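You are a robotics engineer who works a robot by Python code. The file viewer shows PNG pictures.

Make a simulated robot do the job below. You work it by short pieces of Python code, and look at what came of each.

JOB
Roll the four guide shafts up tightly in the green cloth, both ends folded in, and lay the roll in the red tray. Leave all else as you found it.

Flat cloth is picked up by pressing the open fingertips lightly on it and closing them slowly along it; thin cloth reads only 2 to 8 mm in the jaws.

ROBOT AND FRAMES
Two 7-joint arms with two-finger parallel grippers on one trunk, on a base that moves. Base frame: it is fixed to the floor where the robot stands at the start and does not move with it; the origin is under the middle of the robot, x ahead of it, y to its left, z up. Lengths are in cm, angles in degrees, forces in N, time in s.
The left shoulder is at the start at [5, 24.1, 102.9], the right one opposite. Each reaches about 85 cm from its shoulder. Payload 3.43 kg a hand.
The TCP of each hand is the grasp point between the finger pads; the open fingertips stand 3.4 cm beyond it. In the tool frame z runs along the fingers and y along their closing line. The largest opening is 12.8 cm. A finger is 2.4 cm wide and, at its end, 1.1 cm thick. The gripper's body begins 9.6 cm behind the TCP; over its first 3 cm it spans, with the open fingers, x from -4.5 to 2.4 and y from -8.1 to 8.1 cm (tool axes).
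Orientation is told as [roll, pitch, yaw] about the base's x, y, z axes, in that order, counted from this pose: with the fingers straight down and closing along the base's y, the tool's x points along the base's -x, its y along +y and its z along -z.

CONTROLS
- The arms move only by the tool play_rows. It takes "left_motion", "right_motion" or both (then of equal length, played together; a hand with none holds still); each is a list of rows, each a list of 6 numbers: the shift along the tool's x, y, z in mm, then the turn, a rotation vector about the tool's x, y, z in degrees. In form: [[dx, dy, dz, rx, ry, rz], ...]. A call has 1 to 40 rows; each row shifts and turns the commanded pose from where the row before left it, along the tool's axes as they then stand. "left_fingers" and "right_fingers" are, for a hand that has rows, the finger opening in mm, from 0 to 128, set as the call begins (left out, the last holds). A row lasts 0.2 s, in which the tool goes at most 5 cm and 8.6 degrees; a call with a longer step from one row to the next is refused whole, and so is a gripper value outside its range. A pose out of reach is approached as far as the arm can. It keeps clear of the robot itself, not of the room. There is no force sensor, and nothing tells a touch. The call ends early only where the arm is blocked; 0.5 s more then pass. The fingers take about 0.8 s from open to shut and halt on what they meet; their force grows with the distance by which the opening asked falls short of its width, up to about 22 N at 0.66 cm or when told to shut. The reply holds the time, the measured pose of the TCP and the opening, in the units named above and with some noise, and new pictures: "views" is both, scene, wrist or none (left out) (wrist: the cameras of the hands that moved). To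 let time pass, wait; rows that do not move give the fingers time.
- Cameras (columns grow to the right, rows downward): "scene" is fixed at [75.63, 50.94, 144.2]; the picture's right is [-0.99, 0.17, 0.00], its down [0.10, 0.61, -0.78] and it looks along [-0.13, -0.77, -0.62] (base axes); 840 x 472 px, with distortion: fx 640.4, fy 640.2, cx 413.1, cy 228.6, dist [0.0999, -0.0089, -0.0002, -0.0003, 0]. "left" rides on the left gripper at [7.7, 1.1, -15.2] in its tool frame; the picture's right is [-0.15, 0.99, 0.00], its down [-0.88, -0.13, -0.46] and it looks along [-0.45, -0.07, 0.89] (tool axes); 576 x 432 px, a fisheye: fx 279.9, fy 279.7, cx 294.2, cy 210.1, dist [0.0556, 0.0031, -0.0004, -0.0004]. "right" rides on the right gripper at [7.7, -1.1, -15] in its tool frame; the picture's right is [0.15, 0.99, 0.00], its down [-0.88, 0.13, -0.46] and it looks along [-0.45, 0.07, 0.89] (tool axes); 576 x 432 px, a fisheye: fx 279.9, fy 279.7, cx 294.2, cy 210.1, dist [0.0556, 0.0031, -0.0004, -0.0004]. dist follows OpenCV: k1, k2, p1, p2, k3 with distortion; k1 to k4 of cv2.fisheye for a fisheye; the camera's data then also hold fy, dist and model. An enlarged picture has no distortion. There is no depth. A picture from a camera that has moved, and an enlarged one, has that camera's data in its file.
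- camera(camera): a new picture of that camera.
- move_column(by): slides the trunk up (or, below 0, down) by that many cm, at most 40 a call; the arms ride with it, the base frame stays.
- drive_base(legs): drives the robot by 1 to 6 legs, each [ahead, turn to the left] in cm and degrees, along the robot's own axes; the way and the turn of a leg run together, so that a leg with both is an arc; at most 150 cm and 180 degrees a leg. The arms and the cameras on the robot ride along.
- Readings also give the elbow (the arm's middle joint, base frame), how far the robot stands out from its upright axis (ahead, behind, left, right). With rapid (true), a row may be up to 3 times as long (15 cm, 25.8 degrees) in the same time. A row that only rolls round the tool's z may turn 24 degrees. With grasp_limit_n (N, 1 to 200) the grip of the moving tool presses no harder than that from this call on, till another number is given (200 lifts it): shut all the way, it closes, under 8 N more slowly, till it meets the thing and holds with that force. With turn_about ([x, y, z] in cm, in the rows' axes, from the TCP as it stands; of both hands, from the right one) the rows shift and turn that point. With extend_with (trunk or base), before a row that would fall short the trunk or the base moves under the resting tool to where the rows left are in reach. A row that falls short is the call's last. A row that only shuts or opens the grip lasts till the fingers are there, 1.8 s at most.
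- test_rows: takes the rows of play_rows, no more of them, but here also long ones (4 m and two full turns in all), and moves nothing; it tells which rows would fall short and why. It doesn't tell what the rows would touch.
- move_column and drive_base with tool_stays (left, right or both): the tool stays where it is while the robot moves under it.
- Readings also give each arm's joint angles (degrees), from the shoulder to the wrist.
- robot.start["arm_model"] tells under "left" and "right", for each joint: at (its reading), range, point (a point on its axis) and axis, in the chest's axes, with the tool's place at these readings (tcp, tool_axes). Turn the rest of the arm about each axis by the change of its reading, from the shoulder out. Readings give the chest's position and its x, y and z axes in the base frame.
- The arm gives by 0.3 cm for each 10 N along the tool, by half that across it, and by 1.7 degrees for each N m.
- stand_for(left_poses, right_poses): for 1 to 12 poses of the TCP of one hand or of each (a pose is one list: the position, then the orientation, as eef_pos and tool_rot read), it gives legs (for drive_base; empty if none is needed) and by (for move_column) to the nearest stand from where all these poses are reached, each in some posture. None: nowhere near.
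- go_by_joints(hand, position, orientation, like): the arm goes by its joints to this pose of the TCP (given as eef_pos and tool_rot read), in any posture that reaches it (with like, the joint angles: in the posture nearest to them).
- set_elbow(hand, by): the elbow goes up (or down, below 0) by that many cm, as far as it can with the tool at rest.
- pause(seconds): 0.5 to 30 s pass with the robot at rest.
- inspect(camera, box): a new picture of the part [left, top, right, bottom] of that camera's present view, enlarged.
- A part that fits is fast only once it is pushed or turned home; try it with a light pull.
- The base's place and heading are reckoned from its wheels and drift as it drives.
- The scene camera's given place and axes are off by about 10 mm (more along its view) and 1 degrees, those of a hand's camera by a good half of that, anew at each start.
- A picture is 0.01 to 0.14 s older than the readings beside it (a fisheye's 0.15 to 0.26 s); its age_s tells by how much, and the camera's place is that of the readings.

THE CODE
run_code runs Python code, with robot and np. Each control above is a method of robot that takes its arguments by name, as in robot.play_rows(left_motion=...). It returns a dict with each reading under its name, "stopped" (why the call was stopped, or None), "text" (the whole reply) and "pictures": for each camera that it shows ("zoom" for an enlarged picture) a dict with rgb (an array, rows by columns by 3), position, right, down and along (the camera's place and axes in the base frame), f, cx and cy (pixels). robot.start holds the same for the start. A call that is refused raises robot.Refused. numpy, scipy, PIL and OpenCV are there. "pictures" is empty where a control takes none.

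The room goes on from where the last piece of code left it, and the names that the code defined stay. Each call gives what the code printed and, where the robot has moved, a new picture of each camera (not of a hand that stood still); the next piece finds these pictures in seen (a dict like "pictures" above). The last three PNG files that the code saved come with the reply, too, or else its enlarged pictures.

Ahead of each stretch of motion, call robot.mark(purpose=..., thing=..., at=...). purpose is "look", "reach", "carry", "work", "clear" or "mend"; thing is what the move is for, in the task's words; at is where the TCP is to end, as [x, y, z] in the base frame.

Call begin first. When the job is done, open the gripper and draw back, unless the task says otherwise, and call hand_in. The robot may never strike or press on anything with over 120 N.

Request:
begin()

```text
The code runs in /workdir/runs/start0.
time_s: 0.0
left_eef_pos: [47.22, 13.48, 99.85]
left_tool_rot: [0.0, -0.1, 0.0]
left_width: 12.81
left_joint angles: [112.0, 28.0, -84.2, 83.5, -71.8, 107.7, -120.6]
left_elbow: [31.44, 36.72, 113.57]
right_eef_pos: [31.61, -19.75, 100.78]
right_tool_rot: [-0.1, 0.0, 0.1]
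right_width: 12.82
right_joint angles: [-16.7, 138.6, 48.6, 118.9, -39.6, 84.3, -125.3]
right_elbow: [12.98, -43.65, 125.9]
trunk travel left (down, up): [-20.0, 20.1]
robot x, y, heading: [-0.0, 0.09, 0.1]
stands out: [51.9, 28.0, 43.4, 50.6]
chest position: [0.02, -0.09, 102.84]
chest axes: [[1.0, 0.0, 0.0], [0.0, 1.0, 0.0], [0.0, 0.0, 1.0]]
at 0 s; pictures: scene, right, left
```

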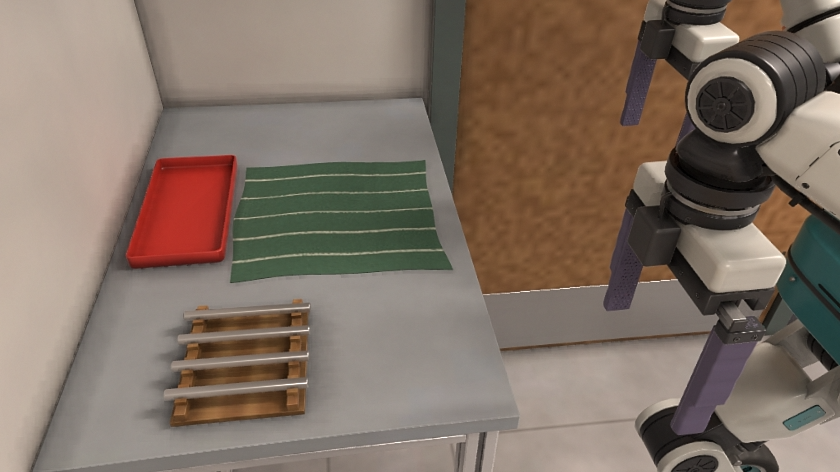

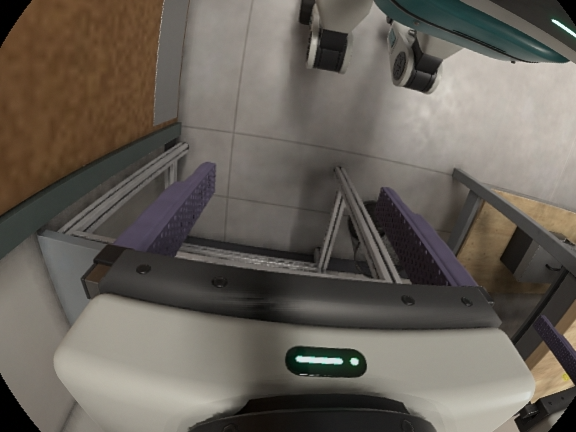

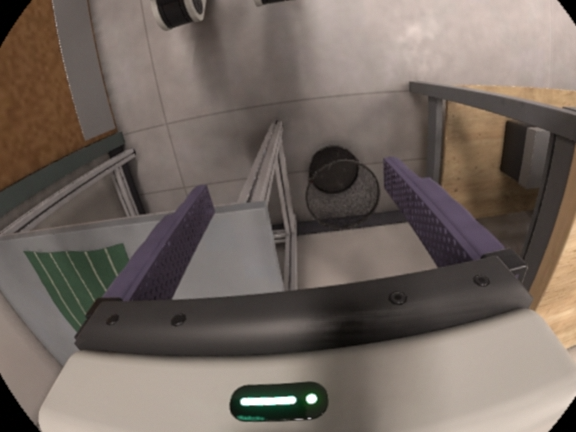

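```python
import json
s=robot.start
for k,v in s.items():
    if k=='pictures':
        for c,p in v.items():
            print(c,{kk:(vv if kk!='rgb' else vv.shape) for kk,vv in p.items()})
    else: print(k,v)
from PIL import Image
r=robot.inspect(camera='scene',box=[100,130,480,320]); z1=r['pictures']['zoom']
print({kk:(vv if kk!='rgb' else vv.shape) for kk,vv in z1.items()})
r=robot.inspect(camera='scene',box=[140,280,360,440]); z2=r['pictures']['zoom']
print({kk:(vv if kk!='rgb' else vv.shape) for kk,vv in z2.items()})
```

```text
stopped None
text time_s: 0.0
left_eef_pos: [47.22, 13.48, 99.85]
left_tool_rot: [0.0, -0.1, 0.0]
left_width: 12.81
left_joint angles: [112.0, 28.0, -84.2, 83.5, -71.8, 107.7, -120.6]
left_elbow: [31.44, 36.72, 113.57]
right_eef_pos: [31.61, -19.75, 100.78]
right_tool_rot: [-0.1, 0.0, 0.1]
right_width: 12.82
right_joint angles: [-16.7, 138.6, 48.6, 118.9, -39.6, 84.3, -125.3]
right_elbow: [12.98, -43.65, 125.9]
trunk travel left (down, up): [-20.0, 20.1]
robot x, y, heading: [-0.0, 0.09, 0.1]
stands out: [51.9, 28.0, 43.4, 50.6]
chest position: [0.02, -0.09, 102.84]
chest axes: [[1.0, 0.0, 0.0], [0.0, 1.0, 0.0], [0.0, 0.0, 1.0]]
time_s 0.0
left_eef_pos [47.22, 13.48, 99.85]
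left_tool_rot [0.0, -0.1, 0.0]
left_width 12.81
left_joint angles [112.0, 28.0, -84.2, 83.5, -71.8, 107.7, -120.6]
left_elbow [31.44, 36.72, 113.57]
right_eef_pos [31.61, -19.75, 100.78]
right_tool_rot [-0.1, 0.0, 0.1]
right_width 12.82
right_joint angles [-16.7, 138.6, 48.6, 118.9, -39.6, 84.3, -125.3]
right_elbow [12.98, -43.65, 125.9]
trunk travel left (down, up) [-20.0, 20.1]
robot x, y, heading [-0.0, 0.09, 0.1]
stands out [51.9, 28.0, 43.4, 50.6]
chest position [0.02, -0.09, 102.84]
chest axes [[1.0, 0.0, 0.0], [0.0, 1.0, 0.0], [0.0, 0.0, 1.0]]
scene {'position': array([ 75.63,  50.94, 144.2 ]), 'right': array([-0.9857,  0.1684,  0.    ]), 'down': array([ 0.105 ,  0.6144, -0.782 ]), 'along': array([-0.1317, -0.7708, -0.6233]), 'f': 640.4, 'cx': 413.1, 'cy': 228.6, 'fy': 640.2, 'dist': array([ 0.0999, -0.0089, -0.0002, -0.0003,  0.    ]), 'model': 'radial', 'age_s': 0.035, 'rgb': (472, 840, 3)}
right {'position': array([ 23.9 , -20.96, 115.73]), 'right': array([-0.1455,  0.9893,  0.0011]), 'down': array([0.8801, 0.1289, 0.4569]), 'along': array([ 0.4519,  0.0674, -0.8895]), 'f': 279.9, 'cx': 294.2, 'cy': 210.1, 'fy': 279.7, 'dist': array([ 0.0556,  0.0031, -0.0004, -0.0004]), 'model': 'fisheye', 'age_s': 0.193, 'rgb': (432, 576, 3)}
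left {'position': array([ 39.63,  14.49, 115.06]), 'right': array([ 1.470e-01,  9.891e-01, -1.000e-04]), 'down': array([ 0.8795, -0.1307,  0.4575]), 'along': array([ 0.4525, -0.0674, -0.8892]), 'f': 279.9, 'cx': 294.2, 'cy': 210.1, 'fy': 279.7, 'dist': array([ 0.0556,  0.0031, -0.0004, -0.0004]), 'model': 'fisheye', 'age_s': 0.239, 'rgb': (432, 576, 3)}
arm_model {'left': {'at': [112.0, 28.01, -84.2, 83.53, -71.8, 107.68, -120.61], 'range': [[-66.0, 170.0], [-23.0, 147.0], [-147.0, 147.0], [2.0, 144.0], [-164.0, 164.0], [-115.0, 115.0], [-172.0, 172.0]], 'point': [[5.0, 17.68, 0.0], [5.0, 24.12, 0.0], [12.61, 28.48, 3.08], [31.17, 36.91, 10.79], [37.36, 30.18, 14.3], [47.26, 13.45, 20.51], [47.26, 13.45, 15.01]], 'axis': [[0.0, -1.0, 0.0], [-0.3745, 0.0, 0.9272], [-0.8186, -0.4696, -0.3307], [0.4166, -0.0891, -0.9047], [-0.4851, 0.8199, -0.3041], [0.8605, 0.5094, 0.0008], [-0.001, 0.0001, 1.0]], 'slides': [False, False, False, False, False, False, False], 'tcp': [47.28, 13.45, -3.09], 'tool_axes': [[-1.0, -0.0004, -0.001], [-0.0004, 1.0, -0.0001], [0.001, -0.0001, -1.0]]}, 'right': {'at': [-16.71, 138.63, 48.6, 118.9, -39.62, 84.32, -125.26], 'range': [[-66.0, 170.0], [-23.0, 147.0], [-147.0, 147.0], [2.0, 144.0], [-164.0, 164.0], [-115.0, 115.0], [-172.0, 172.0]], 'point': [[5.0, -17.67, 0.0], [5.0, -24.11, 0.0], [7.01, -30.26, 6.68], [13.24, -43.48, 22.85], [19.89, -36.29, 23.44], [31.62, -19.72, 21.44], [31.62, -19.72, 15.94]], 'axis': [[0.0, -1.0, 0.0], [-0.9578, 0.0, 0.2876], [0.2158, -0.6609, 0.7187], [-0.5927, 0.4963, 0.6343], [0.575, 0.8122, -0.0982], [-0.8162, 0.5778, -0.0004], [0.0008, 0.0005, -1.0]], 'slides': [False, False, False, False, False, False, False], 'tcp': [31.64, -19.71, -2.16], 'tool_axes': [[-1.0, 0.0007, -0.0008], [0.0007, 1.0, 0.0005], [0.0008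, 0.0005, -1.0]]}}
{'position': array([ 75.63,  50.94, 144.2 ]), 'right': array([-0.9857,  0.1684,  0.    ]), 'down': array([ 0.105 ,  0.6144, -0.782 ]), 'along': array([-0.1317, -0.7708, -0.6233]), 'f': 1442.3, 'cx': 689.4, 'cy': 245.2, 'age_s': 0.035, 'rgb': (475, 840, 3)}
{'position': array([ 75.63,  50.94, 144.2 ]), 'right': array([-0.9857,  0.1684,  0.    ]), 'down': array([ 0.105 ,  0.6144, -0.782 ]), 'along': array([-0.1317, -0.7708, -0.6233]), 'f': 1915.6, 'cx': 899.5, 'cy': -151.3, 'age_s': 0.035, 'rgb': (475, 840, 3)}
at 0 s; pictures: 002_zoom.png, 003_zoom.png
```

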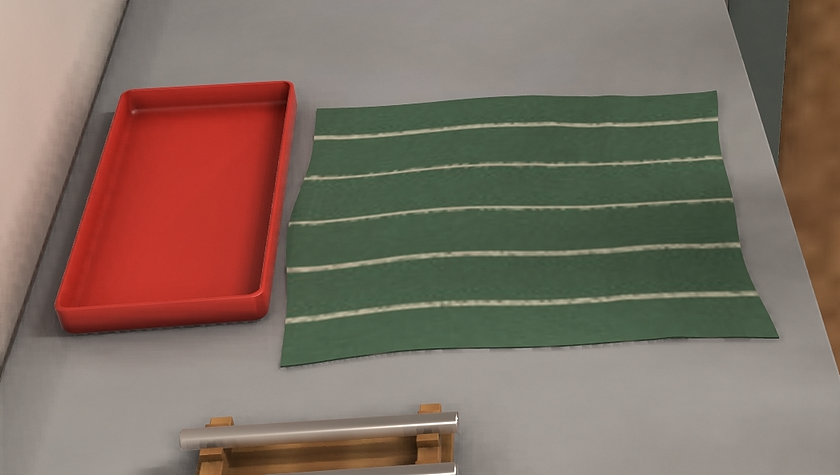

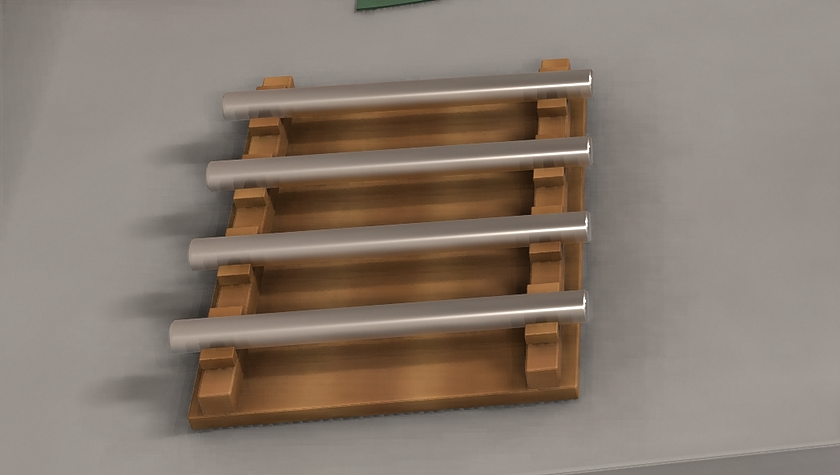

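```python
import cv2
from scipy.spatial.transform import Rotation as Rot
def ray(p,u,v):
    f=p['f']; fy=p.get('fy',f)
    if 'dist' in p and p.get('model') in ('radial','fisheye'):
        K=np.array([[f,0,p['cx']],[0,fy,p['cy']],[0,0,1.]])
        pt=np.array([[[u,v]]],float)
        if p['model']=='fisheye': x,y=cv2.fisheye.undistortPoints(pt,K,np.array(p['dist'],float))[0,0]
        else: x,y=cv2.undistortPoints(pt,K,np.array(p['dist'],float))[0,0]
    else:
        x=(u-p['cx'])/f; y=(v-p['cy'])/fy
    d=x*np.array(p['right'])+y*np.array(p['down'])+np.array(p['along'])
    return np.array(p['position'],float),d/np.linalg.norm(d)
def onz(p,u,v,z):
    o,d=ray(p,u,v); return o+d*(z-o[2])/d[2]
def proj(p,P):
    P=np.atleast_2d(np.array(P,float))-np.array(p['position'])
    c=np.stack([P@np.array(p['right']),P@np.array(p['down']),P@np.array(p['along'])],1)
    f=p['f']; fy=p.get('fy',f)
    K=np.array([[f,0,p['cx']],[0,fy,p['cy']],[0,0,1.]])
    if p.get('model')=='fisheye':
        return cv2.fisheye.projectPoints(c[None],np.zeros(3),np.zeros(3),K,np.array(p['dist'],float))[0][0]
    if p.get('model')=='radial':
        return cv2.projectPoints(c,np.zeros(3),np.zeros(3),K,np.array(p['dist'],float))[0][:,0]
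    return np.stack([c[:,0]/c[:,2]*f+p['cx'],c[:,1]/c[:,2]*fy+p['cy']],1)
def tri(*obs):
    A=np.zeros((3,3));b=np.zeros(3);rs=[]
    for p,u,v in obs:
        o,d=ray(p,u,v);M=np.eye(3)-np.outer(d,d);A+=M;b+=M@o;rs.append((o,M))
    X=np.linalg.solve(A,b)
    return X,[round(float(np.linalg.norm(M@(X-o))),2) for o,M in rs]
S0=s['pictures']['scene'];L0=s['pictures']['left'];R0=s['pictures']['right']
r=robot.inspect(camera='left',box=[0,180,300,380]); zl=r['pictures']['zoom']
print({kk:(vv if kk!='rgb' else vv.shape) for kk,vv in zl.items()})
r=robot.inspect(camera='scene',box=[400,360,560,470]); z3=r['pictures']['zoom']
print({kk:(vv if kk!='rgb' else vv.shape) for kk,vv in z3.items()})
print(tri((L0,266,204),(S0,518,417)))
print(tri((L0,26,251),(S0,425,161)))
print(tri((L0,123,244),(S0,452,269)))
```

```text
{'position': array([ 39.63,  14.49, 115.06]), 'right': array([ 1.470e-01,  9.891e-01, -1.000e-04]), 'down': array([ 0.8795, -0.1307,  0.4575]), 'along': array([ 0.4525, -0.0674, -0.8892]), 'f': 250.1, 'cx': 536.3, 'cy': 39.3, 'age_s': 0.239, 'rgb': (576, 576, 3)}
{'position': array([ 75.63,  50.94, 144.2 ]), 'right': array([-0.9857,  0.1684,  0.    ]), 'down': array([ 0.105 ,  0.6144, -0.782 ]), 'along': array([-0.1317, -0.7708, -0.6233]), 'f': 2815.3, 'cx': 128.5, 'cy': -572.9, 'age_s': 0.035, 'rgb': (475, 840, 3)}
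(array([55.94210633,  8.13970998, 79.8540355 ]), [0.1, 0.1])
(array([ 57.4929991 , -42.85742029,  82.66956658]), [0.5, 0.5])
(array([ 58.4920925 , -16.05810402,  81.88380866]), [0.08, 0.08])
at 0 s; pictures: 004_zoom.png, 005_zoom.png
```

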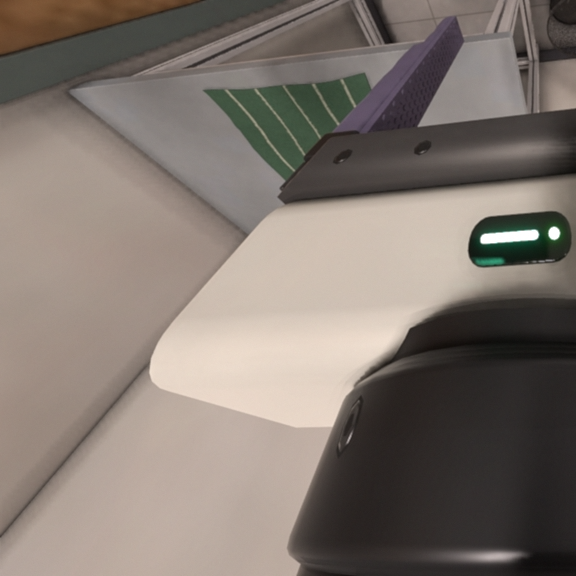

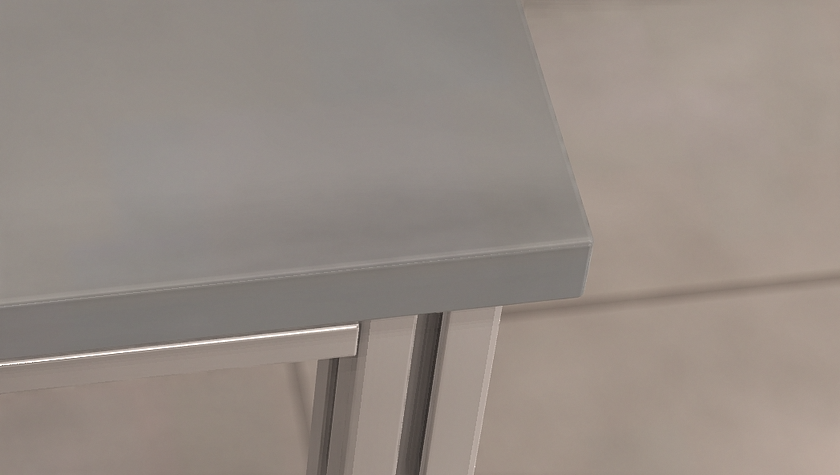

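```python
np.set_printoptions(precision=2,suppress=True,linewidth=160)
print(tri((zl,513,34),(z3,591,240)))
print(tri((zl,205,90),(z1,716,91)))
print(tri((zl,365,73),(z1,779,337)))
print(tri((zl,70,90),(S0,423,98)))
for H in (80,82):
    print('H',H)
    print('cloth',[onz(z1,u,v,H)[:2] for u,v in [(716,91),(779,337),(280,367),(317,109)]])
    print('tray rim',[onz(z1,u,v,H+3)[:2] for u,v in [(293,82),(268,292),(55,308),(122,91)]])
    print('table',[onz(S0,u,v,H)[:2] for u,v in [(518,417),(423,98),(163,108),(40,468)]])
    for a,b in [((224,106),(591,83)),((208,176),(591,151)),((190,255),(589,226)),((171,336),(587,305))]:
        print('shaft',onz(z2,*a,H+4)[:2],onz(z2,*b,H+4)[:2])
    print('rack',[onz(z2,u,v,H)[:2] for u,v in [(190,429),(578,398)]])
```

```text
(array([55.84,  8.44, 80.39]), [0.01, 0.01])
(array([ 57.44, -43.22,  82.77]), [0.38, 0.38])
(array([ 58.4 , -15.89,  81.95]), [0.09, 0.09])
(array([ 53.97, -64.72,  83.26]), [0.72, 0.72])
H 80
cloth [array([ 56.47, -48.2 ]), array([ 57.86, -17.85]), array([ 90.25, -20.47]), array([ 88.82, -50.98])]
tray rim [array([ 90.2 , -50.52]), array([ 90.7 , -24.54]), array([104.16, -25.23]), array([103.4 , -51.43])]
table [array([55.95,  8.35]), array([ 52.38, -72.5 ]), array([106.07, -76.36]), array([108.07,   5.17])]
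shaft [ 94.64 -10.86] [78.97 -9.58]
shaft [94.88 -6.85] [79.15 -5.57]
shaft [95.13 -2.68] [79.41 -1.5 ]
shaft [95.39  1.26] [79.65  2.46]
rack [array([95.42,  2.65]), array([80.47,  3.76])]
H 82
cloth [array([ 57.06, -45.11]), array([ 58.42, -15.71]), array([ 89.79, -18.24]), array([ 88.41, -47.81])]
tray rim [array([ 89.72, -47.2 ]), array([ 90.2 , -22.08]), array([103.23, -22.74]), array([102.49, -48.08])]
table [array([56.56,  9.67]), array([ 53.1 , -68.65]), array([105.12, -72.39]), array([107.06,   6.59])]
shaft [94.01 -8.8 ] [78.86 -7.57]
shaft [94.24 -4.93] [79.03 -3.69]
shaft [94.48 -0.9 ] [79.28  0.25]
shaft [94.73  2.91] [79.52  4.07]
rack [array([94.81,  4.15]), array([80.32,  5.23])]
at 0 s; pictures: none, as the robot has not moved
```

```python
print('door floor line',[onz(S0,u,v,0) for u,v in [(500,348),(570,341),(640,335)]])
print('door floor line L',[onz(L0,u,v,0) for u,v in [(85,138),(115,130)]], [onz(R0,u,v,0) for u,v in [(155,125),(178,120),(185,5)]])
print('leg feet R',[onz(R0,u,v,0) for u,v in [(186,146),(338,167)]],[onz(L0,u,v,0) for u,v in [(133,154),(279,122),(415,86)]])
print('wheels R',[onz(R0,u,v,5) for u,v in [(310,68),(348,72),(398,85),(435,92)]],[onz(L0,u,v,5) for u,v in [(160,25),(200,20)]])
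print('wheels S',[onz(S0,u,v,10) for u,v in [(636,420),(665,402),(700,460)]])
za=robot.inspect(camera='scene',box=[220,215,360,295])['pictures']['zoom']
zb=robot.inspect(camera='scene',box=[330,150,470,280])['pictures']['zoom']
zc=robot.inspect(camera='right',box=[130,0,460,300])['pictures']['zoom']
```

```text
door floor line [array([ 29.6 , -68.04,   0.  ]), array([  8.63, -67.34,   0.  ]), array([-12.42, -66.37,   0.  ])]
door floor line L [array([ 44.51, -88.52,   0.  ]), array([ 45.26, -69.37,   0.  ])] [array([ 50.06, -78.59,   0.  ]), array([ 47.07, -67.57,   0.  ]), array([ -0.85, -67.88,   0.  ])]
leg feet R [array([ 58.33, -63.65,   0.  ]), array([59.  ,  3.64,  0.  ])] [array([ 58.32, -63.73,   0.  ]), array([57.28,  5.58,  0.  ]), array([48.53, 63.52,  0.  ])]
wheels R [array([ 20.08, -15.42,   5.  ]), array([19.02, -0.97,  5.  ]), array([19.68, 19.66,  5.  ]), array([18.48, 36.16,  5.  ])] [array([  8.95, -33.06,   5.  ]), array([ 11.68, -16.83,   5.  ])]
wheels S [array([  6.77, -32.97,  10.  ]), array([ -2.49, -36.76,  10.  ]), array([ -2.65, -21.09,  10.  ])]
at 0 s; pictures: 006_zoom.png, 007_zoom.png, 008_zoom.png
```

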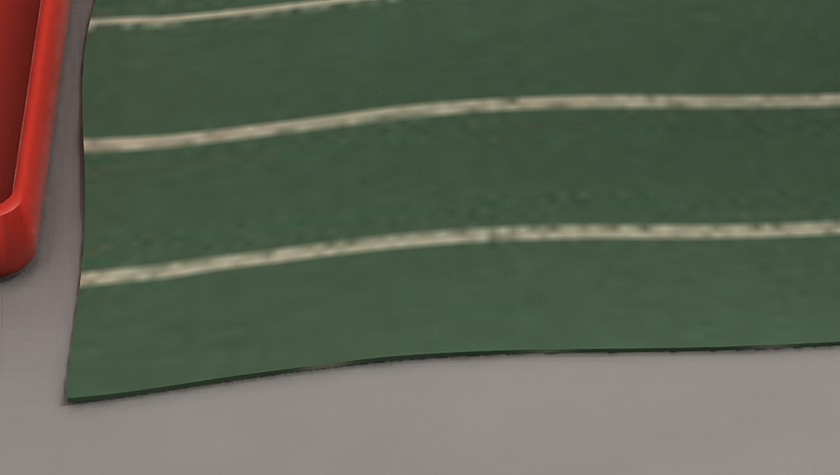

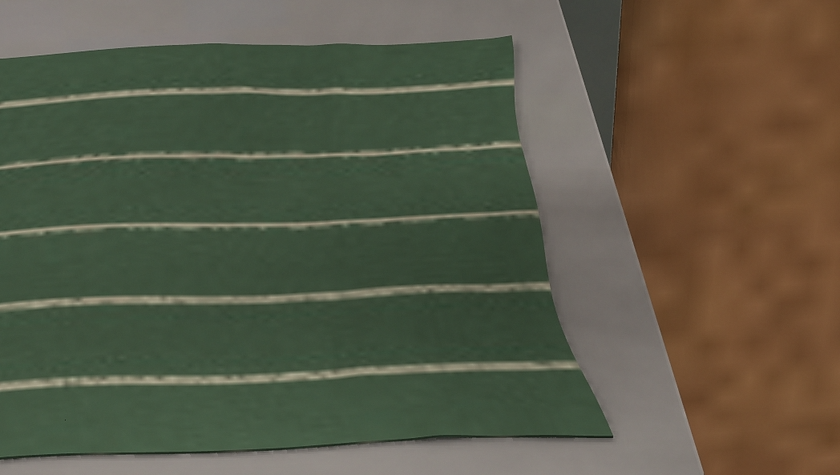

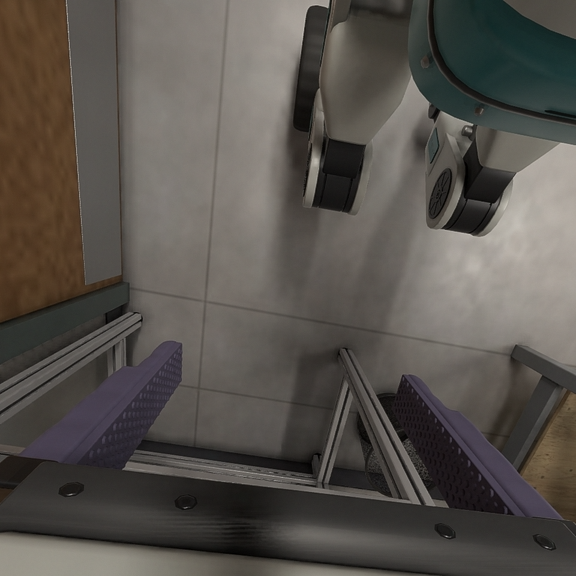

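```python
from scipy.optimize import least_squares
AM=s['arm_model']
R_DOWN=np.array([[-1,0,0],[0,1,0],[0,0,-1.]])  # columns: tool x,y,z in base
def Rof(rpy): return Rot.from_euler('xyz',rpy,degrees=True).as_matrix()@R_DOWN
def rpy_of(R): return Rot.from_matrix(R@R_DOWN.T).as_euler('xyz',degrees=True)
def fk(hand,q):
    m=AM[hand]; R=np.eye(3); t=np.zeros(3); pts=[]
    for i in range(7):
        p=np.array(m['point'][i]); a=np.array(m['axis'][i]); a=a/np.linalg.norm(a)
        pts.append(R@p+t)
        Ri=Rot.from_rotvec(a*np.radians(q[i]-m['at'][i])).as_matrix()
        t=R@(p-Ri@p)+t; R=R@Ri
    return R@np.array(m['tcp'])+t, R@np.array(m['tool_axes']).T, np.array(pts)
def chest(bx,by,h,z=102.84):
    return np.array([bx,by,z]),Rot.from_euler('z',h,degrees=True).as_matrix()
def ik(hand,P,R,ch,q0,margin=3,w=0.002):
    c,Rc=ch; Pl=Rc.T@(np.array(P)-c); Rl=Rc.T@R
    rg=np.array(AM[hand]['range']); lo=rg[:,0]+margin; hi=rg[:,1]-margin
    q0=np.clip(q0,lo+.01,hi-.01)
    def f(q):
        p,r,_=fk(hand,q)
        return np.r_[p-Pl,20*Rot.from_matrix(r@Rl.T).as_rotvec(),w*(q-q0)]
    o=least_squares(f,q0,bounds=(lo,hi),max_nfev=60)
    e=np.linalg.norm(o.fun[:6]); pts=fk(hand,o.x)[2]@Rc.T+c
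    return o.x,e,pts
for h in ('left','right'):
    p,R,pts=fk(h,AM[h]['at']); print(p,rpy_of(R),pts[3],np.linalg.norm(pts[3]-pts[1]),np.linalg.norm(pts[5]-pts[3]))
    q=list(AM[h]['at']); 
    for e in (2,20,40):
        q[3]=e; pts=fk(h,q)[2]; print(e,np.linalg.norm(pts[5]-pts[1]))
# bundle: scene + left camera small corrections, table plane H
def adj(p,d):
    q=dict(p); Rm=Rot.from_rotvec(np.radians(d[3:])).as_matrix()
    q['position']=np.array(p['position'])+d[:3]
    for k in ('right','down','along'): q[k]=Rm@np.array(p[k])
    return q
pairs=[((513,34),z3,(591,240)),((205,90),z1,(716,91)),((365,73),z1,(779,337)),((70,90),S0,(423,98))]
def res(x):
    ds=x[:6]; dl=x[6:12]; H=x[12]; out=[]
    for a,p,b in pairs:
        out+=list((onz(adj(zl,dl),*a,H)-onz(adj(p,ds),*b,H))[:2]/0.3)
    c=[onz(adj(S0,ds),u,v,H) for u,v in [(518,417),(423,98),(163,108),(40,468)]]
    e1=c[1]-c[0];e2=c[3]-c[0];e3=c[2]-c[3];e4=c[2]-c[1]
    n=lambda v:v/np.linalg.norm(v)
    out+=[n(e1)@n(e2)/0.005,np.cross(n(e1),n(e3))[2]/0.01,np.cross(n(e2),n(e4))[2]/0.01]
    return np.r_[out,ds[:3]/0.7,ds[3:]/0.7,dl[:3]/0.4,dl[3:]/0.4]
o=least_squares(res,np.r_[np.zeros(12),81.]); print(o.x,o.fun)
ds=o.x[:6];H=o.x[12]
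print('cloth',[onz(adj(z1,ds),u,v,H)[:2] for u,v in [(716,91),(779,337),(280,367),(317,109)]])
print('tray rim',[onz(adj(z1,ds),u,v,H+3)[:2] for u,v in [(293,82),(268,292),(55,308),(122,91)]])
print('table',[onz(adj(S0,ds),u,v,H)[:2] for u,v in [(518,417),(423,98),(163,108),(40,468)]])
for a,b in [((224,106),(591,83)),((208,176),(591,151)),((190,255),(589,226)),((171,336),(587,305))]:
    print('shaft',onz(adj(z2,ds),*a,H+3.5)[:2],onz(adj(z2,ds),*b,H+3.5)[:2])
```

```text
[47.28 13.45 -3.09] [-0.01 -0.06  0.02] [31.17 36.91 10.79] 31.062470925539714 30.06223710903764
2 61.05357778955874
20 60.76321220820507
40 58.68783615927344
[ 31.64 -19.71  -2.16] [ 0.03 -0.05 -0.04] [ 13.24 -43.48  22.85] 31.06794167626816 30.072414269559403
2 61.07013004413353
20 60.77667774027084
40 58.69748208911947
[ 0.17 -0.37  0.18  0.58  0.88  1.27 -0.06  0.12 -0.06 -0.2   0.12 -0.3  80.42] [-1.12  0.43  0.34 -0.12  0.93 -0.98 -0.04  0.45  1.79  1.18  0.89  0.25 -0.53  0.25  0.83  1.25  1.82 -0.14  0.3  -0.14 -0.49  0.29 -0.76]
cloth [array([ 58.11, -46.87]), array([ 58.75, -17.25]), array([ 90.73, -18.57]), array([ 89.93, -48.11])]
tray rim [array([ 91.29, -47.52]), array([ 91.28, -22.47]), array([104.39, -22.59]), array([104.09, -47.79])]
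table [array([56.19,  8.43]), array([ 54.68, -70.54]), array([107.08, -71.55]), array([107.66,   6.98])]
shaft [95.04 -9.54] [79.53 -8.86]
shaft [95.2 -5.6] [79.62 -4.91]
shaft [95.37 -1.5 ] [79.79 -0.89]
shaft [95.55  2.38] [79.95  3.02]
at 0 s; pictures: none, as the robot has not moved
```

```python
def Rtilt(yaw,ax=None,ang=0):
    R=Rof([0,0,yaw])
    if ang: R=Rot.from_rotvec(np.radians(ang)*np.array(ax,float)).as_matrix()@R
    return R
X=[1,0,0];Y=[0,1,0]
zt=83.9
poses={'left':[('rack',[87.5,-9,86],Rtilt(-2)),('rack4',[87.5,3,86],Rtilt(-2)),('put',[74.4,-40,zt],Rtilt(-2)),('near',[60,-23,zt],Rtilt(88)),('far',[88.5,-23.5,zt],Rtilt(88)),
  ('rail0',[74.4,-44,85],Rtilt(88,X,-68)),('rail1',[74.4,-15,85],Rtilt(88,X,-68))],
 'right':[('near',[60,-42,zt],Rtilt(-92)),('far',[88,-42.5,zt],Rtilt(-92)),('flap',[74,-46,zt],Rtilt(-182)),('g0',[74,-38,zt],Rtilt(-182,X,30)),('g1',[74,-26,zt],Rtilt(-182,X,-55)),('tray',[97.5,-35,85],Rtilt(-92,Y,-25))]}
def swivels(hand,P,R,ch):
    sols=[]
    rg=np.array(AM[hand]['range'])
    rng=np.random.default_rng(0)
    for k in range(8):
        q0=np.array(AM[hand]['at'],float) if k==0 else np.array([rng.uniform(20,140),rng.uniform(0,90),rng.uniform(-120,120),60,rng.uniform(-90,90),85,rng.uniform(-100,100)])
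        q,e,pts=ik(hand,P,R,ch,q0)
        sols.append((e,q,pts))
    return sols
for b in [(31,-11,-14,108),(32,-14,-10,108)]:
    ch=chest(*b); print('BASE',b)
    for h in poses:
        sh=ch[0]+ch[1]@np.array(AM[h]['point'][1])
        for n,P,R in poses[h]:
            w=np.array(P)-23.6*R[:,2]
            so=swivels(h,P,R,ch); ok=[x for x in so if x[0]<0.1]
            print(h,n,'wrist dist %.1f'%np.linalg.norm(w-sh),len(ok), (ok[0][1].round(0),ok[0][2][3].round(0)) if ok else '')
```

```text
BASE (31, -11, -14, 108)
left rack wrist dist 50.1 3 (array([  94.,   28.,  -94.,   77.,  -86.,   89., -119.]), array([ 72.,  17., 110.]))
left rack4 wrist dist 46.6 3 (array([  95.,   47.,  -95.,   88.,  -87.,   89., -127.]), array([ 69.,  26., 110.]))
left put wrist dist 60.8 0 
left near wrist dist 38.8 4 (array([ 95.,   5., -95., 109., -86.,  84.,  25.]), array([ 72.,   4., 111.]))
left far wrist dist 58.3 5 (array([ 92.,  -2., -97.,  43., -83.,  87., -34.]), array([ 71.,   1., 109.]))
left rail0 wrist dist 48.8 6 (array([  50.,    5.,  -61.,   82., -112.,   38.,  -26.]), array([65.,  6., 89.]))
left rail1 wrist dist 35.9 6 (array([ 73.,  62., -97., 116., -37.,  19., -79.]), array([ 63.,  33., 103.]))
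right near wrist dist 30.7 4 (array([-38., 144.,  26., 127., -67.,  48., -43.]), array([ 43., -57., 127.]))
right far wrist dist 58.4 4 (array([ 93.,  13., -99.,  42., -82.,  86., -74.]), array([ 58., -48., 109.]))
right flap wrist dist 45.2 4 (array([-62., 144.,  48.,  92., -67.,  66.,  31.]), array([ 49., -58., 119.]))
right g0 wrist dist 46.4 5 (array([-63., 144.,  40.,  89., -29.,  54.,   4.]), array([ 49., -58., 119.]))
right g1 wrist dist 53.7 0 
right tray wrist dist 57.5 3 (array([  94.,    8., -103.,   47.,  -90.,   61.,  -60.]), array([ 59., -45., 109.]))
BASE (32, -14, -10, 108)
left rack wrist dist 49.7 3 (array([  94.,   27.,  -94.,   79.,  -86.,   89., -121.]), array([ 71.,  16., 110.]))
left rack4 wrist dist 46.8 3 (array([  95.,   46.,  -94.,   88.,  -86.,   89., -130.]), array([ 67.,  25., 110.]))
left put wrist dist 59.1 0 
left near wrist dist 37.1 4 (array([ 95.,   6., -95., 113., -87.,  84.,  25.]), array([ 72.,   4., 111.]))
left far wrist dist 57.4 5 (array([ 93.,  -1., -97.,  48., -83.,  86., -34.]), array([ 71.,   1., 109.]))
left rail0 wrist dist 47.6 6 (array([  53.,    7.,  -69.,   85., -107.,   34.,  -25.]), array([66.,  7., 90.]))
left rail1 wrist dist 36.2 6 (array([ 72.,  62., -96., 115., -36.,  24., -81.]), array([ 61.,  32., 103.]))
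right near wrist dist 27.5 4 (array([-35., 144.,  24., 134., -70.,  46., -34.]), array([ 46., -59., 128.]))
right far wrist dist 55.4 3 (array([  94.,   22., -100.,   58.,  -82.,   85.,  -63.]), array([ 60., -53., 110.]))
right flap wrist dist 41.9 4 (array([-54., 144.,  38., 101., -63.,  60.,  36.]), array([ 51., -59., 122.]))
right g0 wrist dist 42.9 5 (array([-55., 144.,  30.,  98., -23.,  45.,   4.]), array([ 51., -60., 121.]))
right g1 wrist dist 53.2 0 
right tray wrist dist 54.9 3 (array([  96.,   14., -106.,   60.,  -93.,   61.,  -49.]), array([ 62., -50., 111.]))
at 0 s; pictures: none, as the robot has not moved
```

```python
def ik_sw(hand,P,R,ch,sw,q0):
    # sw: elbow swivel, 0 = outward, 90 = up
    c,Rc=ch; Pl=Rc.T@(np.array(P)-c); Rl=Rc.T@R
    sh=np.array(AM[hand]['point'][1]); w=Pl-23.6*Rl[:,2]; d=w-sh; L=np.linalg.norm(d); u=d/L
    a=(31.06**2-30.06**2+L*L)/(2*L); r=np.sqrt(max(31.06**2-a*a,0))
    out=np.cross([0,0,1],u); out/=np.linalg.norm(out); up=np.cross(u,out)
    if hand=='right': out=-out
    E=sh+a*u+r*(np.cos(np.radians(sw))*out+np.sin(np.radians(sw))*up)
    rg=np.array(AM[hand]['range'])
    def f(q):
        p,rr,pts=fk(hand,q)
        return np.r_[p-Pl,20*Rot.from_matrix(rr@Rl.T).as_rotvec(),0.1*(pts[3]-E)]
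    o=least_squares(f,np.clip(q0,rg[:,0]+1,rg[:,1]-1),bounds=(rg[:,0],rg[:,1]),max_nfev=80)
    return o.x,np.linalg.norm(o.fun[:6]),fk(hand,o.x)[2][3]@Rc.T+c
ch=chest(31,-10,-15,112.8)
for n,P,R,q7 in [('park',[55,-44,108],Rtilt(88),120),('near',[60,-42,zt],Rtilt(88),120),('far',[88,-42,zt],Rtilt(88),100),('flap',[74,-19,zt],Rtilt(178),20),
     ('g0',[74,-28,zt],Rtilt(178,X,-30),20),('g1',[74,-32,zt],Rtilt(178,X,58),20),('tray',[97.5,-35,85],Rtilt(88,Y,-25),100)]:
    for sw in (0,25,50):
        q,e,E=ik_sw('right',P,R,ch,sw,[115,30,-80,90,-70,85,q7]); print(n,sw,q.round(0),round(e,2),E.round(0))
# waiting pose seen from the start stand
c,Rc=ch
Pp=Rc.T@(np.array([55,-44,110.])-c)+[0,0,102.84]; Rp=Rc.T@Rtilt(88)
qp,e,E=ik_sw('right',Pp,Rp,chest(0,0,0),50,[130,40,-70,120,-60,85,120]); print(Pp,rpy_of(Rp),qp,e,E)
q0=np.array(AM['right']['at'])
for t in np.linspace(0,1,7):
    p,R,pts=fk('right',q0+(qp-q0)*t); print(p+[0,0,102.84],pts[3]+[0,0,102.84],R[:,2])
```

```text
park 0 [131.  64. -97. 122. -58. 105. 139.] 0.0 [ 34. -64. 123.]
park 25 [ 167.   53. -141.  122.  -48.   87.  125.] 0.0 [ 29. -59. 132.]
park 50 [ 170.   49. -146.  122.  -46.   85.  123.] 0.22 [ 29. -58. 133.]
near 0 [ 81.  60. -90. 125. -99.  86. 143.] 0.0 [ 40. -64. 110.]
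near 25 [ 117.   51. -133.  125.  -88.   63.  144.] 0.0 [ 42. -62. 121.]
near 50 [ 128.   42. -147.  125.  -81.   52.  143.] 0.11 [ 44. -59. 126.]
far 0 [ 85.  10. -91.  37. -92.  85. 104.] 0.0 [ 58. -46. 110.]
far 25 [  93.    9. -116.   37.  -68.   77.  102.] 0.0 [ 59. -45. 113.]
far 50 [  99.    4. -140.   37.  -43.   71.   97.] 0.0 [ 59. -43. 116.]
flap 0 [ 85.   8. -94.  86. -94.  85.  65.] 0.0 [ 59. -45. 110.]
flap 25 [ 101.    4. -114.   86.  -76.   68.   64.] 0.0 [ 59. -43. 118.]
flap 50 [ 115.   -5. -133.   86.  -54.   53.   55.] 0.0 [ 58. -38. 125.]
g0 0 [  82.    3.  -96.   82. -110.  110.   65.] 0.0 [ 59. -42. 108.]
g0 25 [  98.   -1. -116.   82.  -90.   93.   68.] 0.0 [ 60. -40. 116.]
g0 50 [ 111.  -11. -133.   82.  -71.   77.   65.] 0.0 [ 59. -35. 122.]
g1 0 [ 69.  43. -87.  76. -41.  66.  -1.] 0.0 [ 46. -60. 104.]
g1 25 [  89.   40. -120.   76.  -14.   59.  -17.] 0.0 [ 49. -59. 111.]
g1 50 [ 102.   30. -147.   76.   14.   59.  -34.] 0.0 [ 52. -56. 117.]
tray 0 [  84.    6.  -92.   43. -102.   61.  116.] 0.0 [ 59. -44. 110.]
tray 25 [  93.    4. -116.   43.  -79.   52.  117.] 0.0 [ 59. -43. 113.]
tray 50 [ 100.   -1. -139.   43.  -53.   44.  112.] 0.0 [ 60. -41. 117.]
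[ 31.98 -26.63 100.04] [  0.   0. 103.] [ 170.     49.5  -142.69  119.18  -44.53   88.39  122.63] 0.2113234201088912 [ 10.22 -46.9  123.3 ]
[ 31.64 -19.71 100.68] [ 13.24 -43.48 125.69] [ 0.  0. -1.]
[ 31.46 -29.97 103.53] [  2.45 -49.56 120.47] [ 0.15  0.2  -0.97]
[ 30.76 -32.62 101.88] [ -0.47 -53.61 110.91] [ 0.21  0.47 -0.85]
[ 31.72 -28.19 100.05] [  4.6  -55.14 104.34] [ 0.11  0.66 -0.74]
[ 31.91 -21.96  99.35] [ 12.24 -54.2  105.57] [-0.06  0.62 -0.78]
[ 31.66 -20.35  98.52] [ 15.46 -51.25 113.76] [-0.1   0.35 -0.93]
[ 32.08 -26.53 100.05] [ 10.22 -46.9  123.3 ] [-0.01 -0.01 -1.  ]
at 0 s; pictures: none, as the robot has not moved
```

```python
zk=robot.inspect(camera='right',box=[280,0,460,110])['pictures']['zoom']
zkl=robot.inspect(camera='left',box=[130,0,310,110])['pictures']['zoom']
zks=robot.inspect(camera='scene',box=[600,300,840,472])['pictures']['zoom']
```

```text
at 0 s; pictures: 009_zoom.png, 010_zoom.png, 011_zoom.png
```

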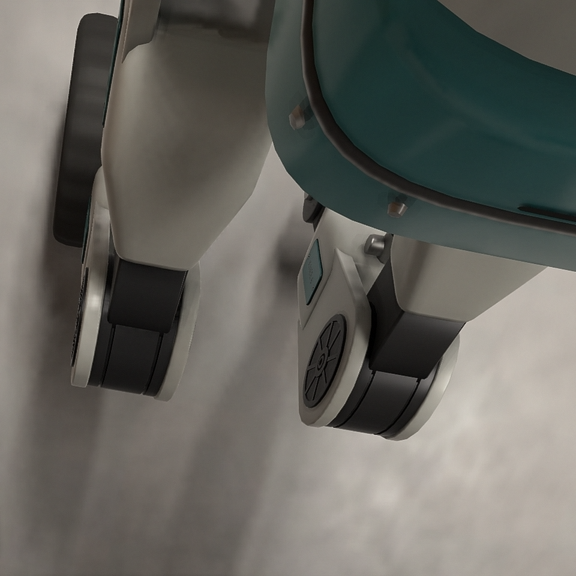

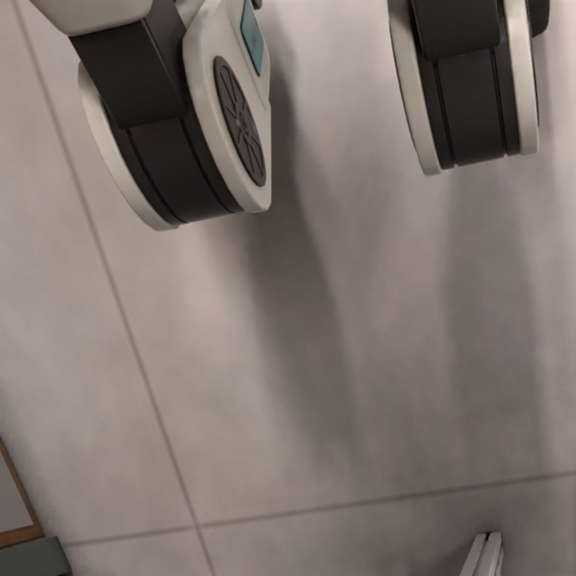

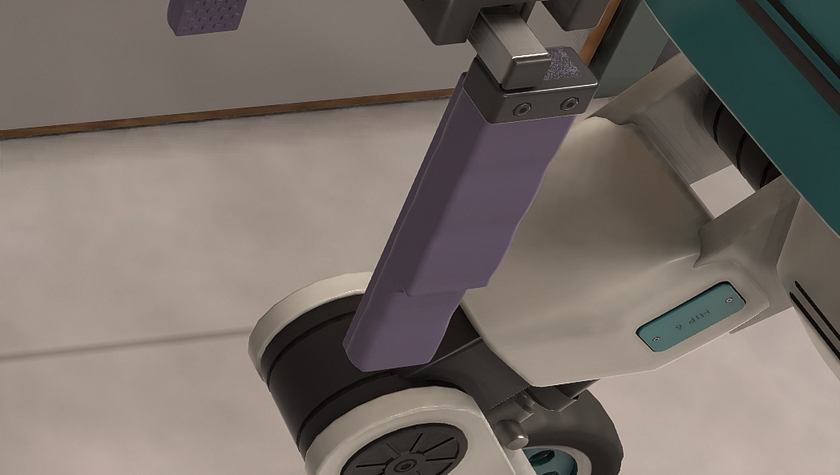

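```python
print('R knee inner hub',tri((zkl,240,123),(zks,405,465)))
print('R knee front',tri((zkl,205,220),(zk,122,390)))
print('L knee front',tri((zkl,480,162),(zk,360,432)))
print('L knee outer',tri((zkl,535,150),(zk,402,440)))
print('frame foot',onz(zkl,72,572,0),onz(zkl,65,545,0),onz(zc,129,305,0),onz(zc,128,284,0),onz(zc,122,275,0), 'leg',onz(zkl,487,533,0),onz(zc,345,349,0))
print('frame edge on y=-66/-67', [ (lambda o,d:o+d*(-66-o[1])/d[1])(*ray(adj(S0,ds),u,v)) for u,v in [(437,5),(466,5),(433,110),(459,110)]])
```

```text
R knee inner hub (array([10.53, -9.73, 28.22]), [0.55, 0.55])
R knee front (array([ 20.71, -12.73,  38.72]), [0.4, 0.4])
L knee front (array([20.66, 12.6 , 38.94]), [0.65, 0.65])
L knee outer (array([20.63, 17.44, 38.67]), [0.79, 0.79])
frame foot [ 52.79 -66.05   0.  ] [ 48.43 -65.18   0.  ] [ 54.87 -66.24   0.  ] [ 48.46 -66.23   0.  ] [ 46.06 -67.89   0.  ] leg [56.86  4.6   0.  ] [59.12  4.22  0.  ]
frame edge on y=-66/-67 [array([ 53.37, -66.  , 101.4 ]), array([ 47.91, -66.  , 101.18]), array([ 53.3 , -66.  ,  79.96]), array([ 47.8 , -66.  ,  79.61])]
at 0 s; pictures: none, as the robot has not moved
```

```python
Pp=np.array([33,-20,99.]); Rp=Rtilt(101)
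qp,e,E=ik_sw('right',Pp,Rp,chest(0,0,0),42,[150,40,-120,120,-50,85,120]); print(qp,e,E)
robot.mark(purpose='reach',thing='green cloth',at=list(Pp))
r=robot.go_by_joints(hand='right',position=[float(v) for v in Pp],orientation=[0,0,101],like=[float(v) for v in qp]); print(r['text'])
r=robot.move_column(by=8); print(r['text'])
```

```text
[ 165.36   37.4  -139.08  118.77  -38.48   78.47  128.8 ] 0.00012371984190005613 [ 12.88 -41.9  127.06]
Traceback (most recent call last):
  File "code10", line 5, in <module>
    r=robot.go_by_joints(hand='right',position=[float(v) for v in Pp],orientation=[0,0,101],like=[float(v) for v in qp]); print(r['text'])
Refused: it found no way there; nothing moved
at 0 s; pictures: scene
```

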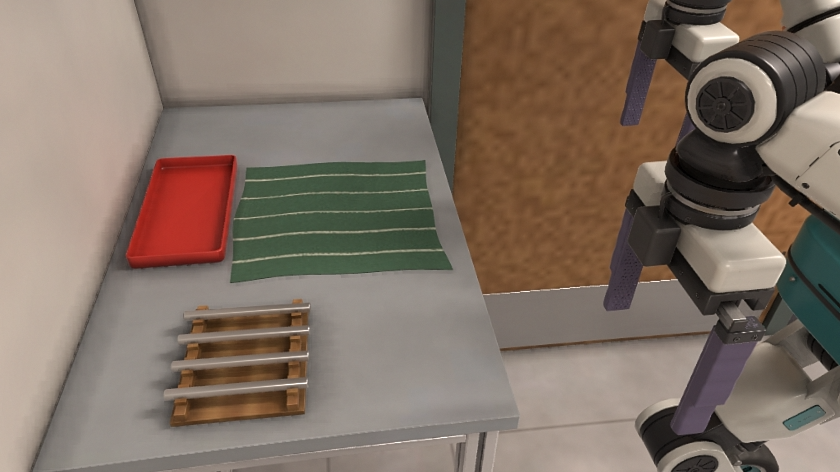

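```python
q0=np.array(AM['right']['at'])
for Pp,sw in [([33,-20,99.],42),([36,-20,97.],25),([38,-22,97.],15)]:
    qp,e,E=ik_sw('right',Pp,Rp,chest(0,0,0),sw,[150,40,-120,120,-50,85,120]); print(Pp,qp,e,E)
    for t in np.linspace(0,1,7):
        p,R,pts=fk('right',q0+(qp-q0)*t); print('   ',p+[0,0,102.84],pts[3]+[0,0,102.84],R[:,2])
def rows_between(P0,R0,P1,R1,n):
    rv=Rot.from_matrix(R0.T@R1).as_rotvec(); rows=[]; R=R0.copy(); d=(np.array(P1)-P0)/n
    for i in range(n):
        rows.append([float(v) for v in np.r_[10*R.T@d,np.degrees(rv)/n]]); R=R@Rot.from_rotvec(rv/n).as_matrix()
    return rows
P0=np.array(s['right_eef_pos']);R0_=Rof(s['right_tool_rot'])
t=robot.test_rows(right_motion=rows_between(P0,R0_,[52,-22,95],Rtilt(-80),10)+rows_between(np.array([52,-22,95.]),Rtilt(-80),[63,-22,92],Rtilt(-240),10)); print(t['text'])
```

```text
[33, -20, 99.0] [ 165.36   37.4  -139.08  118.77  -38.48   78.47  128.8 ] 0.00012371984190005613 [ 12.88 -41.9  127.06]
    [ 31.64 -19.71 100.68] [ 13.24 -43.48 125.69] [ 0.  0. -1.]
    [ 31.89 -28.93 103.48] [  2.89 -50.16 119.64] [ 0.16  0.26 -0.95]
    [ 31.9  -30.11 102.3 ] [  1.19 -54.2  109.58] [ 0.21  0.57 -0.79]
    [ 32.77 -23.88 101.47] [  7.78 -55.05 103.53] [ 0.07  0.75 -0.65]
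    [ 31.78 -15.98 100.96] [ 16.35 -52.82 106.3 ] [-0.14  0.69 -0.71]
    [ 30.9  -13.46  98.73] [ 19.32 -48.17 116.31] [-0.17  0.39 -0.9 ]
    [ 33. -20.  99.] [ 12.88 -41.9  127.06] [-0. -0. -1.]
[36, -20, 97.0] [ 145.09   45.06 -120.65  115.45  -52.17   86.47  137.7 ] 0.0001362402630046098 [ 19.06 -44.84 121.22]
    [ 31.64 -19.71 100.68] [ 13.24 -43.48 125.69] [ 0.  0. -1.]
    [ 32.33 -29.46 103.25] [  3.73 -49.72 120.38] [ 0.15  0.2  -0.97]
    [ 32.31 -32.6  101.53] [  1.11 -53.77 111.23] [ 0.22  0.45 -0.87]
    [ 33.84 -28.65  99.25] [  5.86 -55.14 104.22] [ 0.14  0.64 -0.76]
    [ 34.74 -21.48  98.23] [ 14.1 -53.8 103.9] [-0.02  0.64 -0.77]
    [ 34.64 -17.09  97.05] [ 19.97 -50.16 110.75] [-0.1   0.4  -0.91]
    [ 36. -20.  97.] [ 19.06 -44.84 121.22] [-0. -0. -1.]
[38, -22, 97.0] [ 134.99   49.45 -110.64  111.76  -58.54   93.73  137.05] 0.00013728068858861648 [ 20.75 -46.45 117.6 ]
    [ 31.64 -19.71 100.68] [ 13.24 -43.48 125.69] [ 0.  0. -1.]
    [ 32.51 -29.83 103.32] [  4.17 -49.47 120.77] [ 0.14  0.16 -0.98]
    [ 32.32 -34.2  101.52] [  1.14 -53.49 112.17] [ 0.21  0.38 -0.9 ]
    [ 33.91 -31.87  98.55] [  4.89 -55.11 104.91] [ 0.16  0.56 -0.81]
    [ 35.74 -25.75  97.  ] [ 12.55 -54.25 103.19] [ 0.02  0.58 -0.81]
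    [ 36.64 -20.99  96.35] [ 19.27 -51.19 108.18] [-0.07  0.38 -0.92]
    [ 38. -22.  97.] [ 20.75 -46.45 117.6 ] [-0. -0. -1.]
right hand would fall short: row 13, 14, 15, 16, 17, 18, 19, 20 (row 13: joint 1, 2 at its end (1 is at the shoulder); short by 1.2 cm and 16.0 degrees; another posture of the arm reaches the last pose; with extend_with the robot looks for a place from which the rows are in reach)
at 0 s; pictures: scene
```

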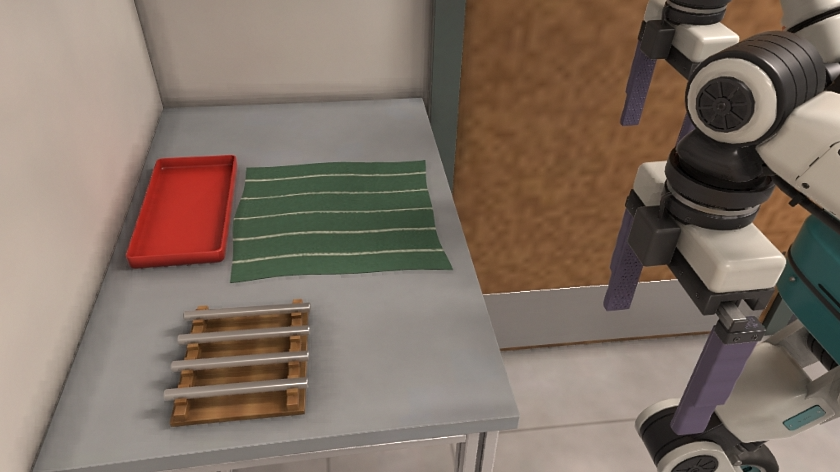

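```python
done=False
for Pp,yaw,sw in [([36,-20,97.],101,25),([38,-22,97.],101,15),([38,-22,100.],101,10)]:
    qp,e,E=ik_sw('right',Pp,Rtilt(yaw),chest(0,0,0),sw,[150,40,-120,120,-50,85,120])
    robot.mark(purpose='reach',thing='green cloth',at=list(Pp))
    try:
        r=robot.go_by_joints(hand='right',position=[float(v) for v in Pp],orientation=[0,0,yaw],like=[float(v) for v in qp]); print(Pp,r['text']); done=True; break
    except robot.Refused as ex: print(Pp,ex)
```

```text
[36, -20, 97.0] it found no way there; nothing moved
[38, -22, 97.0] time_s: 5.7
left_eef_pos: [47.22, 13.47, 99.85]
left_tool_rot: [0.0, -0.1, 0.0]
left_width: 12.81
left_joint angles: [111.8, 28.0, -83.9, 83.5, -72.0, 107.9, -120.5]
left_elbow: [31.11, 36.75, 113.25]
right_eef_pos: [37.94, -22.02, 96.98]
right_tool_rot: [-0.2, -0.2, 101.0]
right_width: 12.82
right_joint angles: [133.1, 50.1, -108.2, 111.9, -59.4, 94.8, 137.7]
right_elbow: [20.74, -46.75, 117.05]
trunk travel left (down, up): [-20.0, 20.1]
robot x, y, heading: [-0.0, 0.09, 0.1]
stands out: [51.9, 28.0, 43.4, 53.4]
chest position: [0.02, -0.1, 102.83]
chest axes: [[1.0, 0.0, 0.0], [0.0, 1.0, 0.0001], [0.0, -0.0001, 1.0]]
at 6 s; pictures: scene, right
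```

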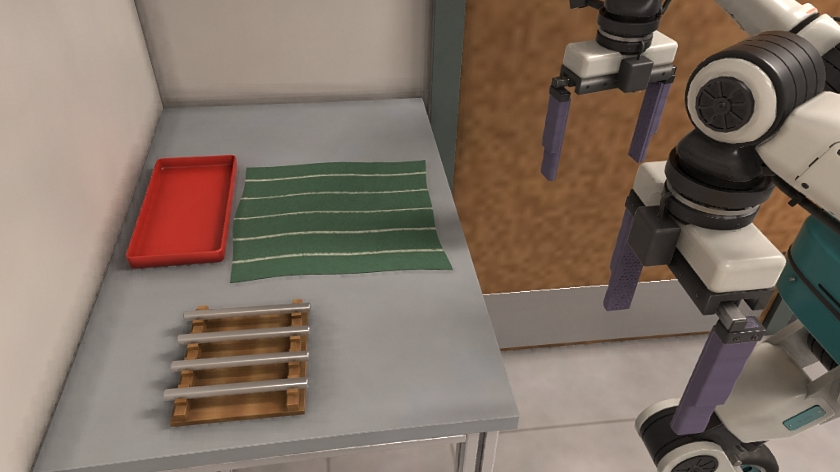

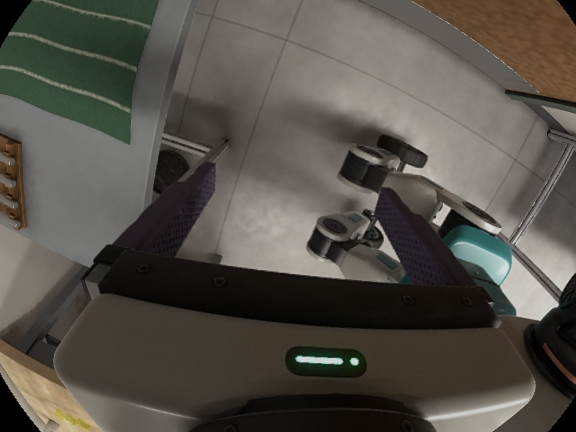

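```python
R1=seen['right']; S1=seen['scene']
print(tri((R1,130,142),(adj(z1,ds),779,337)))
robot.mark(purpose='reach',thing='guide shafts',at=[79,-5,108])
r=robot.set_elbow(hand='right',by=6); print(r['right_elbow'],r['right_joint angles'],r['stands out'])
r=robot.move_column(by=8); print(r['text'])
zk2=robot.inspect(camera='right',box=[290,110,520,300])['pictures']['zoom']
```

```text
(array([ 58.4 , -16.51,  80.71]), [0.56, 0.56])
[17.63, -44.18, 123.25] [151.3, 42.6, -131.9, 111.9, -49.5, 82.4, 129.0] [51.9, 28.0, 43.4, 51.3]
time_s: 8.3
left_eef_pos: [47.17, 13.45, 107.64]
left_tool_rot: [0.0, 0.0, 0.1]
left_width: 12.81
left_joint angles: [112.0, 28.1, -84.3, 83.6, -71.8, 107.6, -120.6]
left_elbow: [31.27, 36.98, 121.86]
right_eef_pos: [38.07, -21.98, 104.85]
right_tool_rot: [-0.1, -0.2, 101.1]
right_width: 12.82
right_joint angles: [151.4, 42.6, -132.2, 112.0, -49.5, 82.2, 128.9]
right_elbow: [17.59, -43.81, 131.39]
trunk travel left (down, up): [-28.0, 12.1]
robot x, y, heading: [-0.0, 0.09, 0.1]
stands out: [52.0, 28.0, 43.4, 51.3]
chest position: [0.03, 0.05, 110.78]
chest axes: [[1.0, 0.0, -0.0002], [0.0, 1.0, 0.0], [0.0002, 0.0, 1.0]]
at 8 s; pictures: scene, right, left, 021_zoom.png
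```

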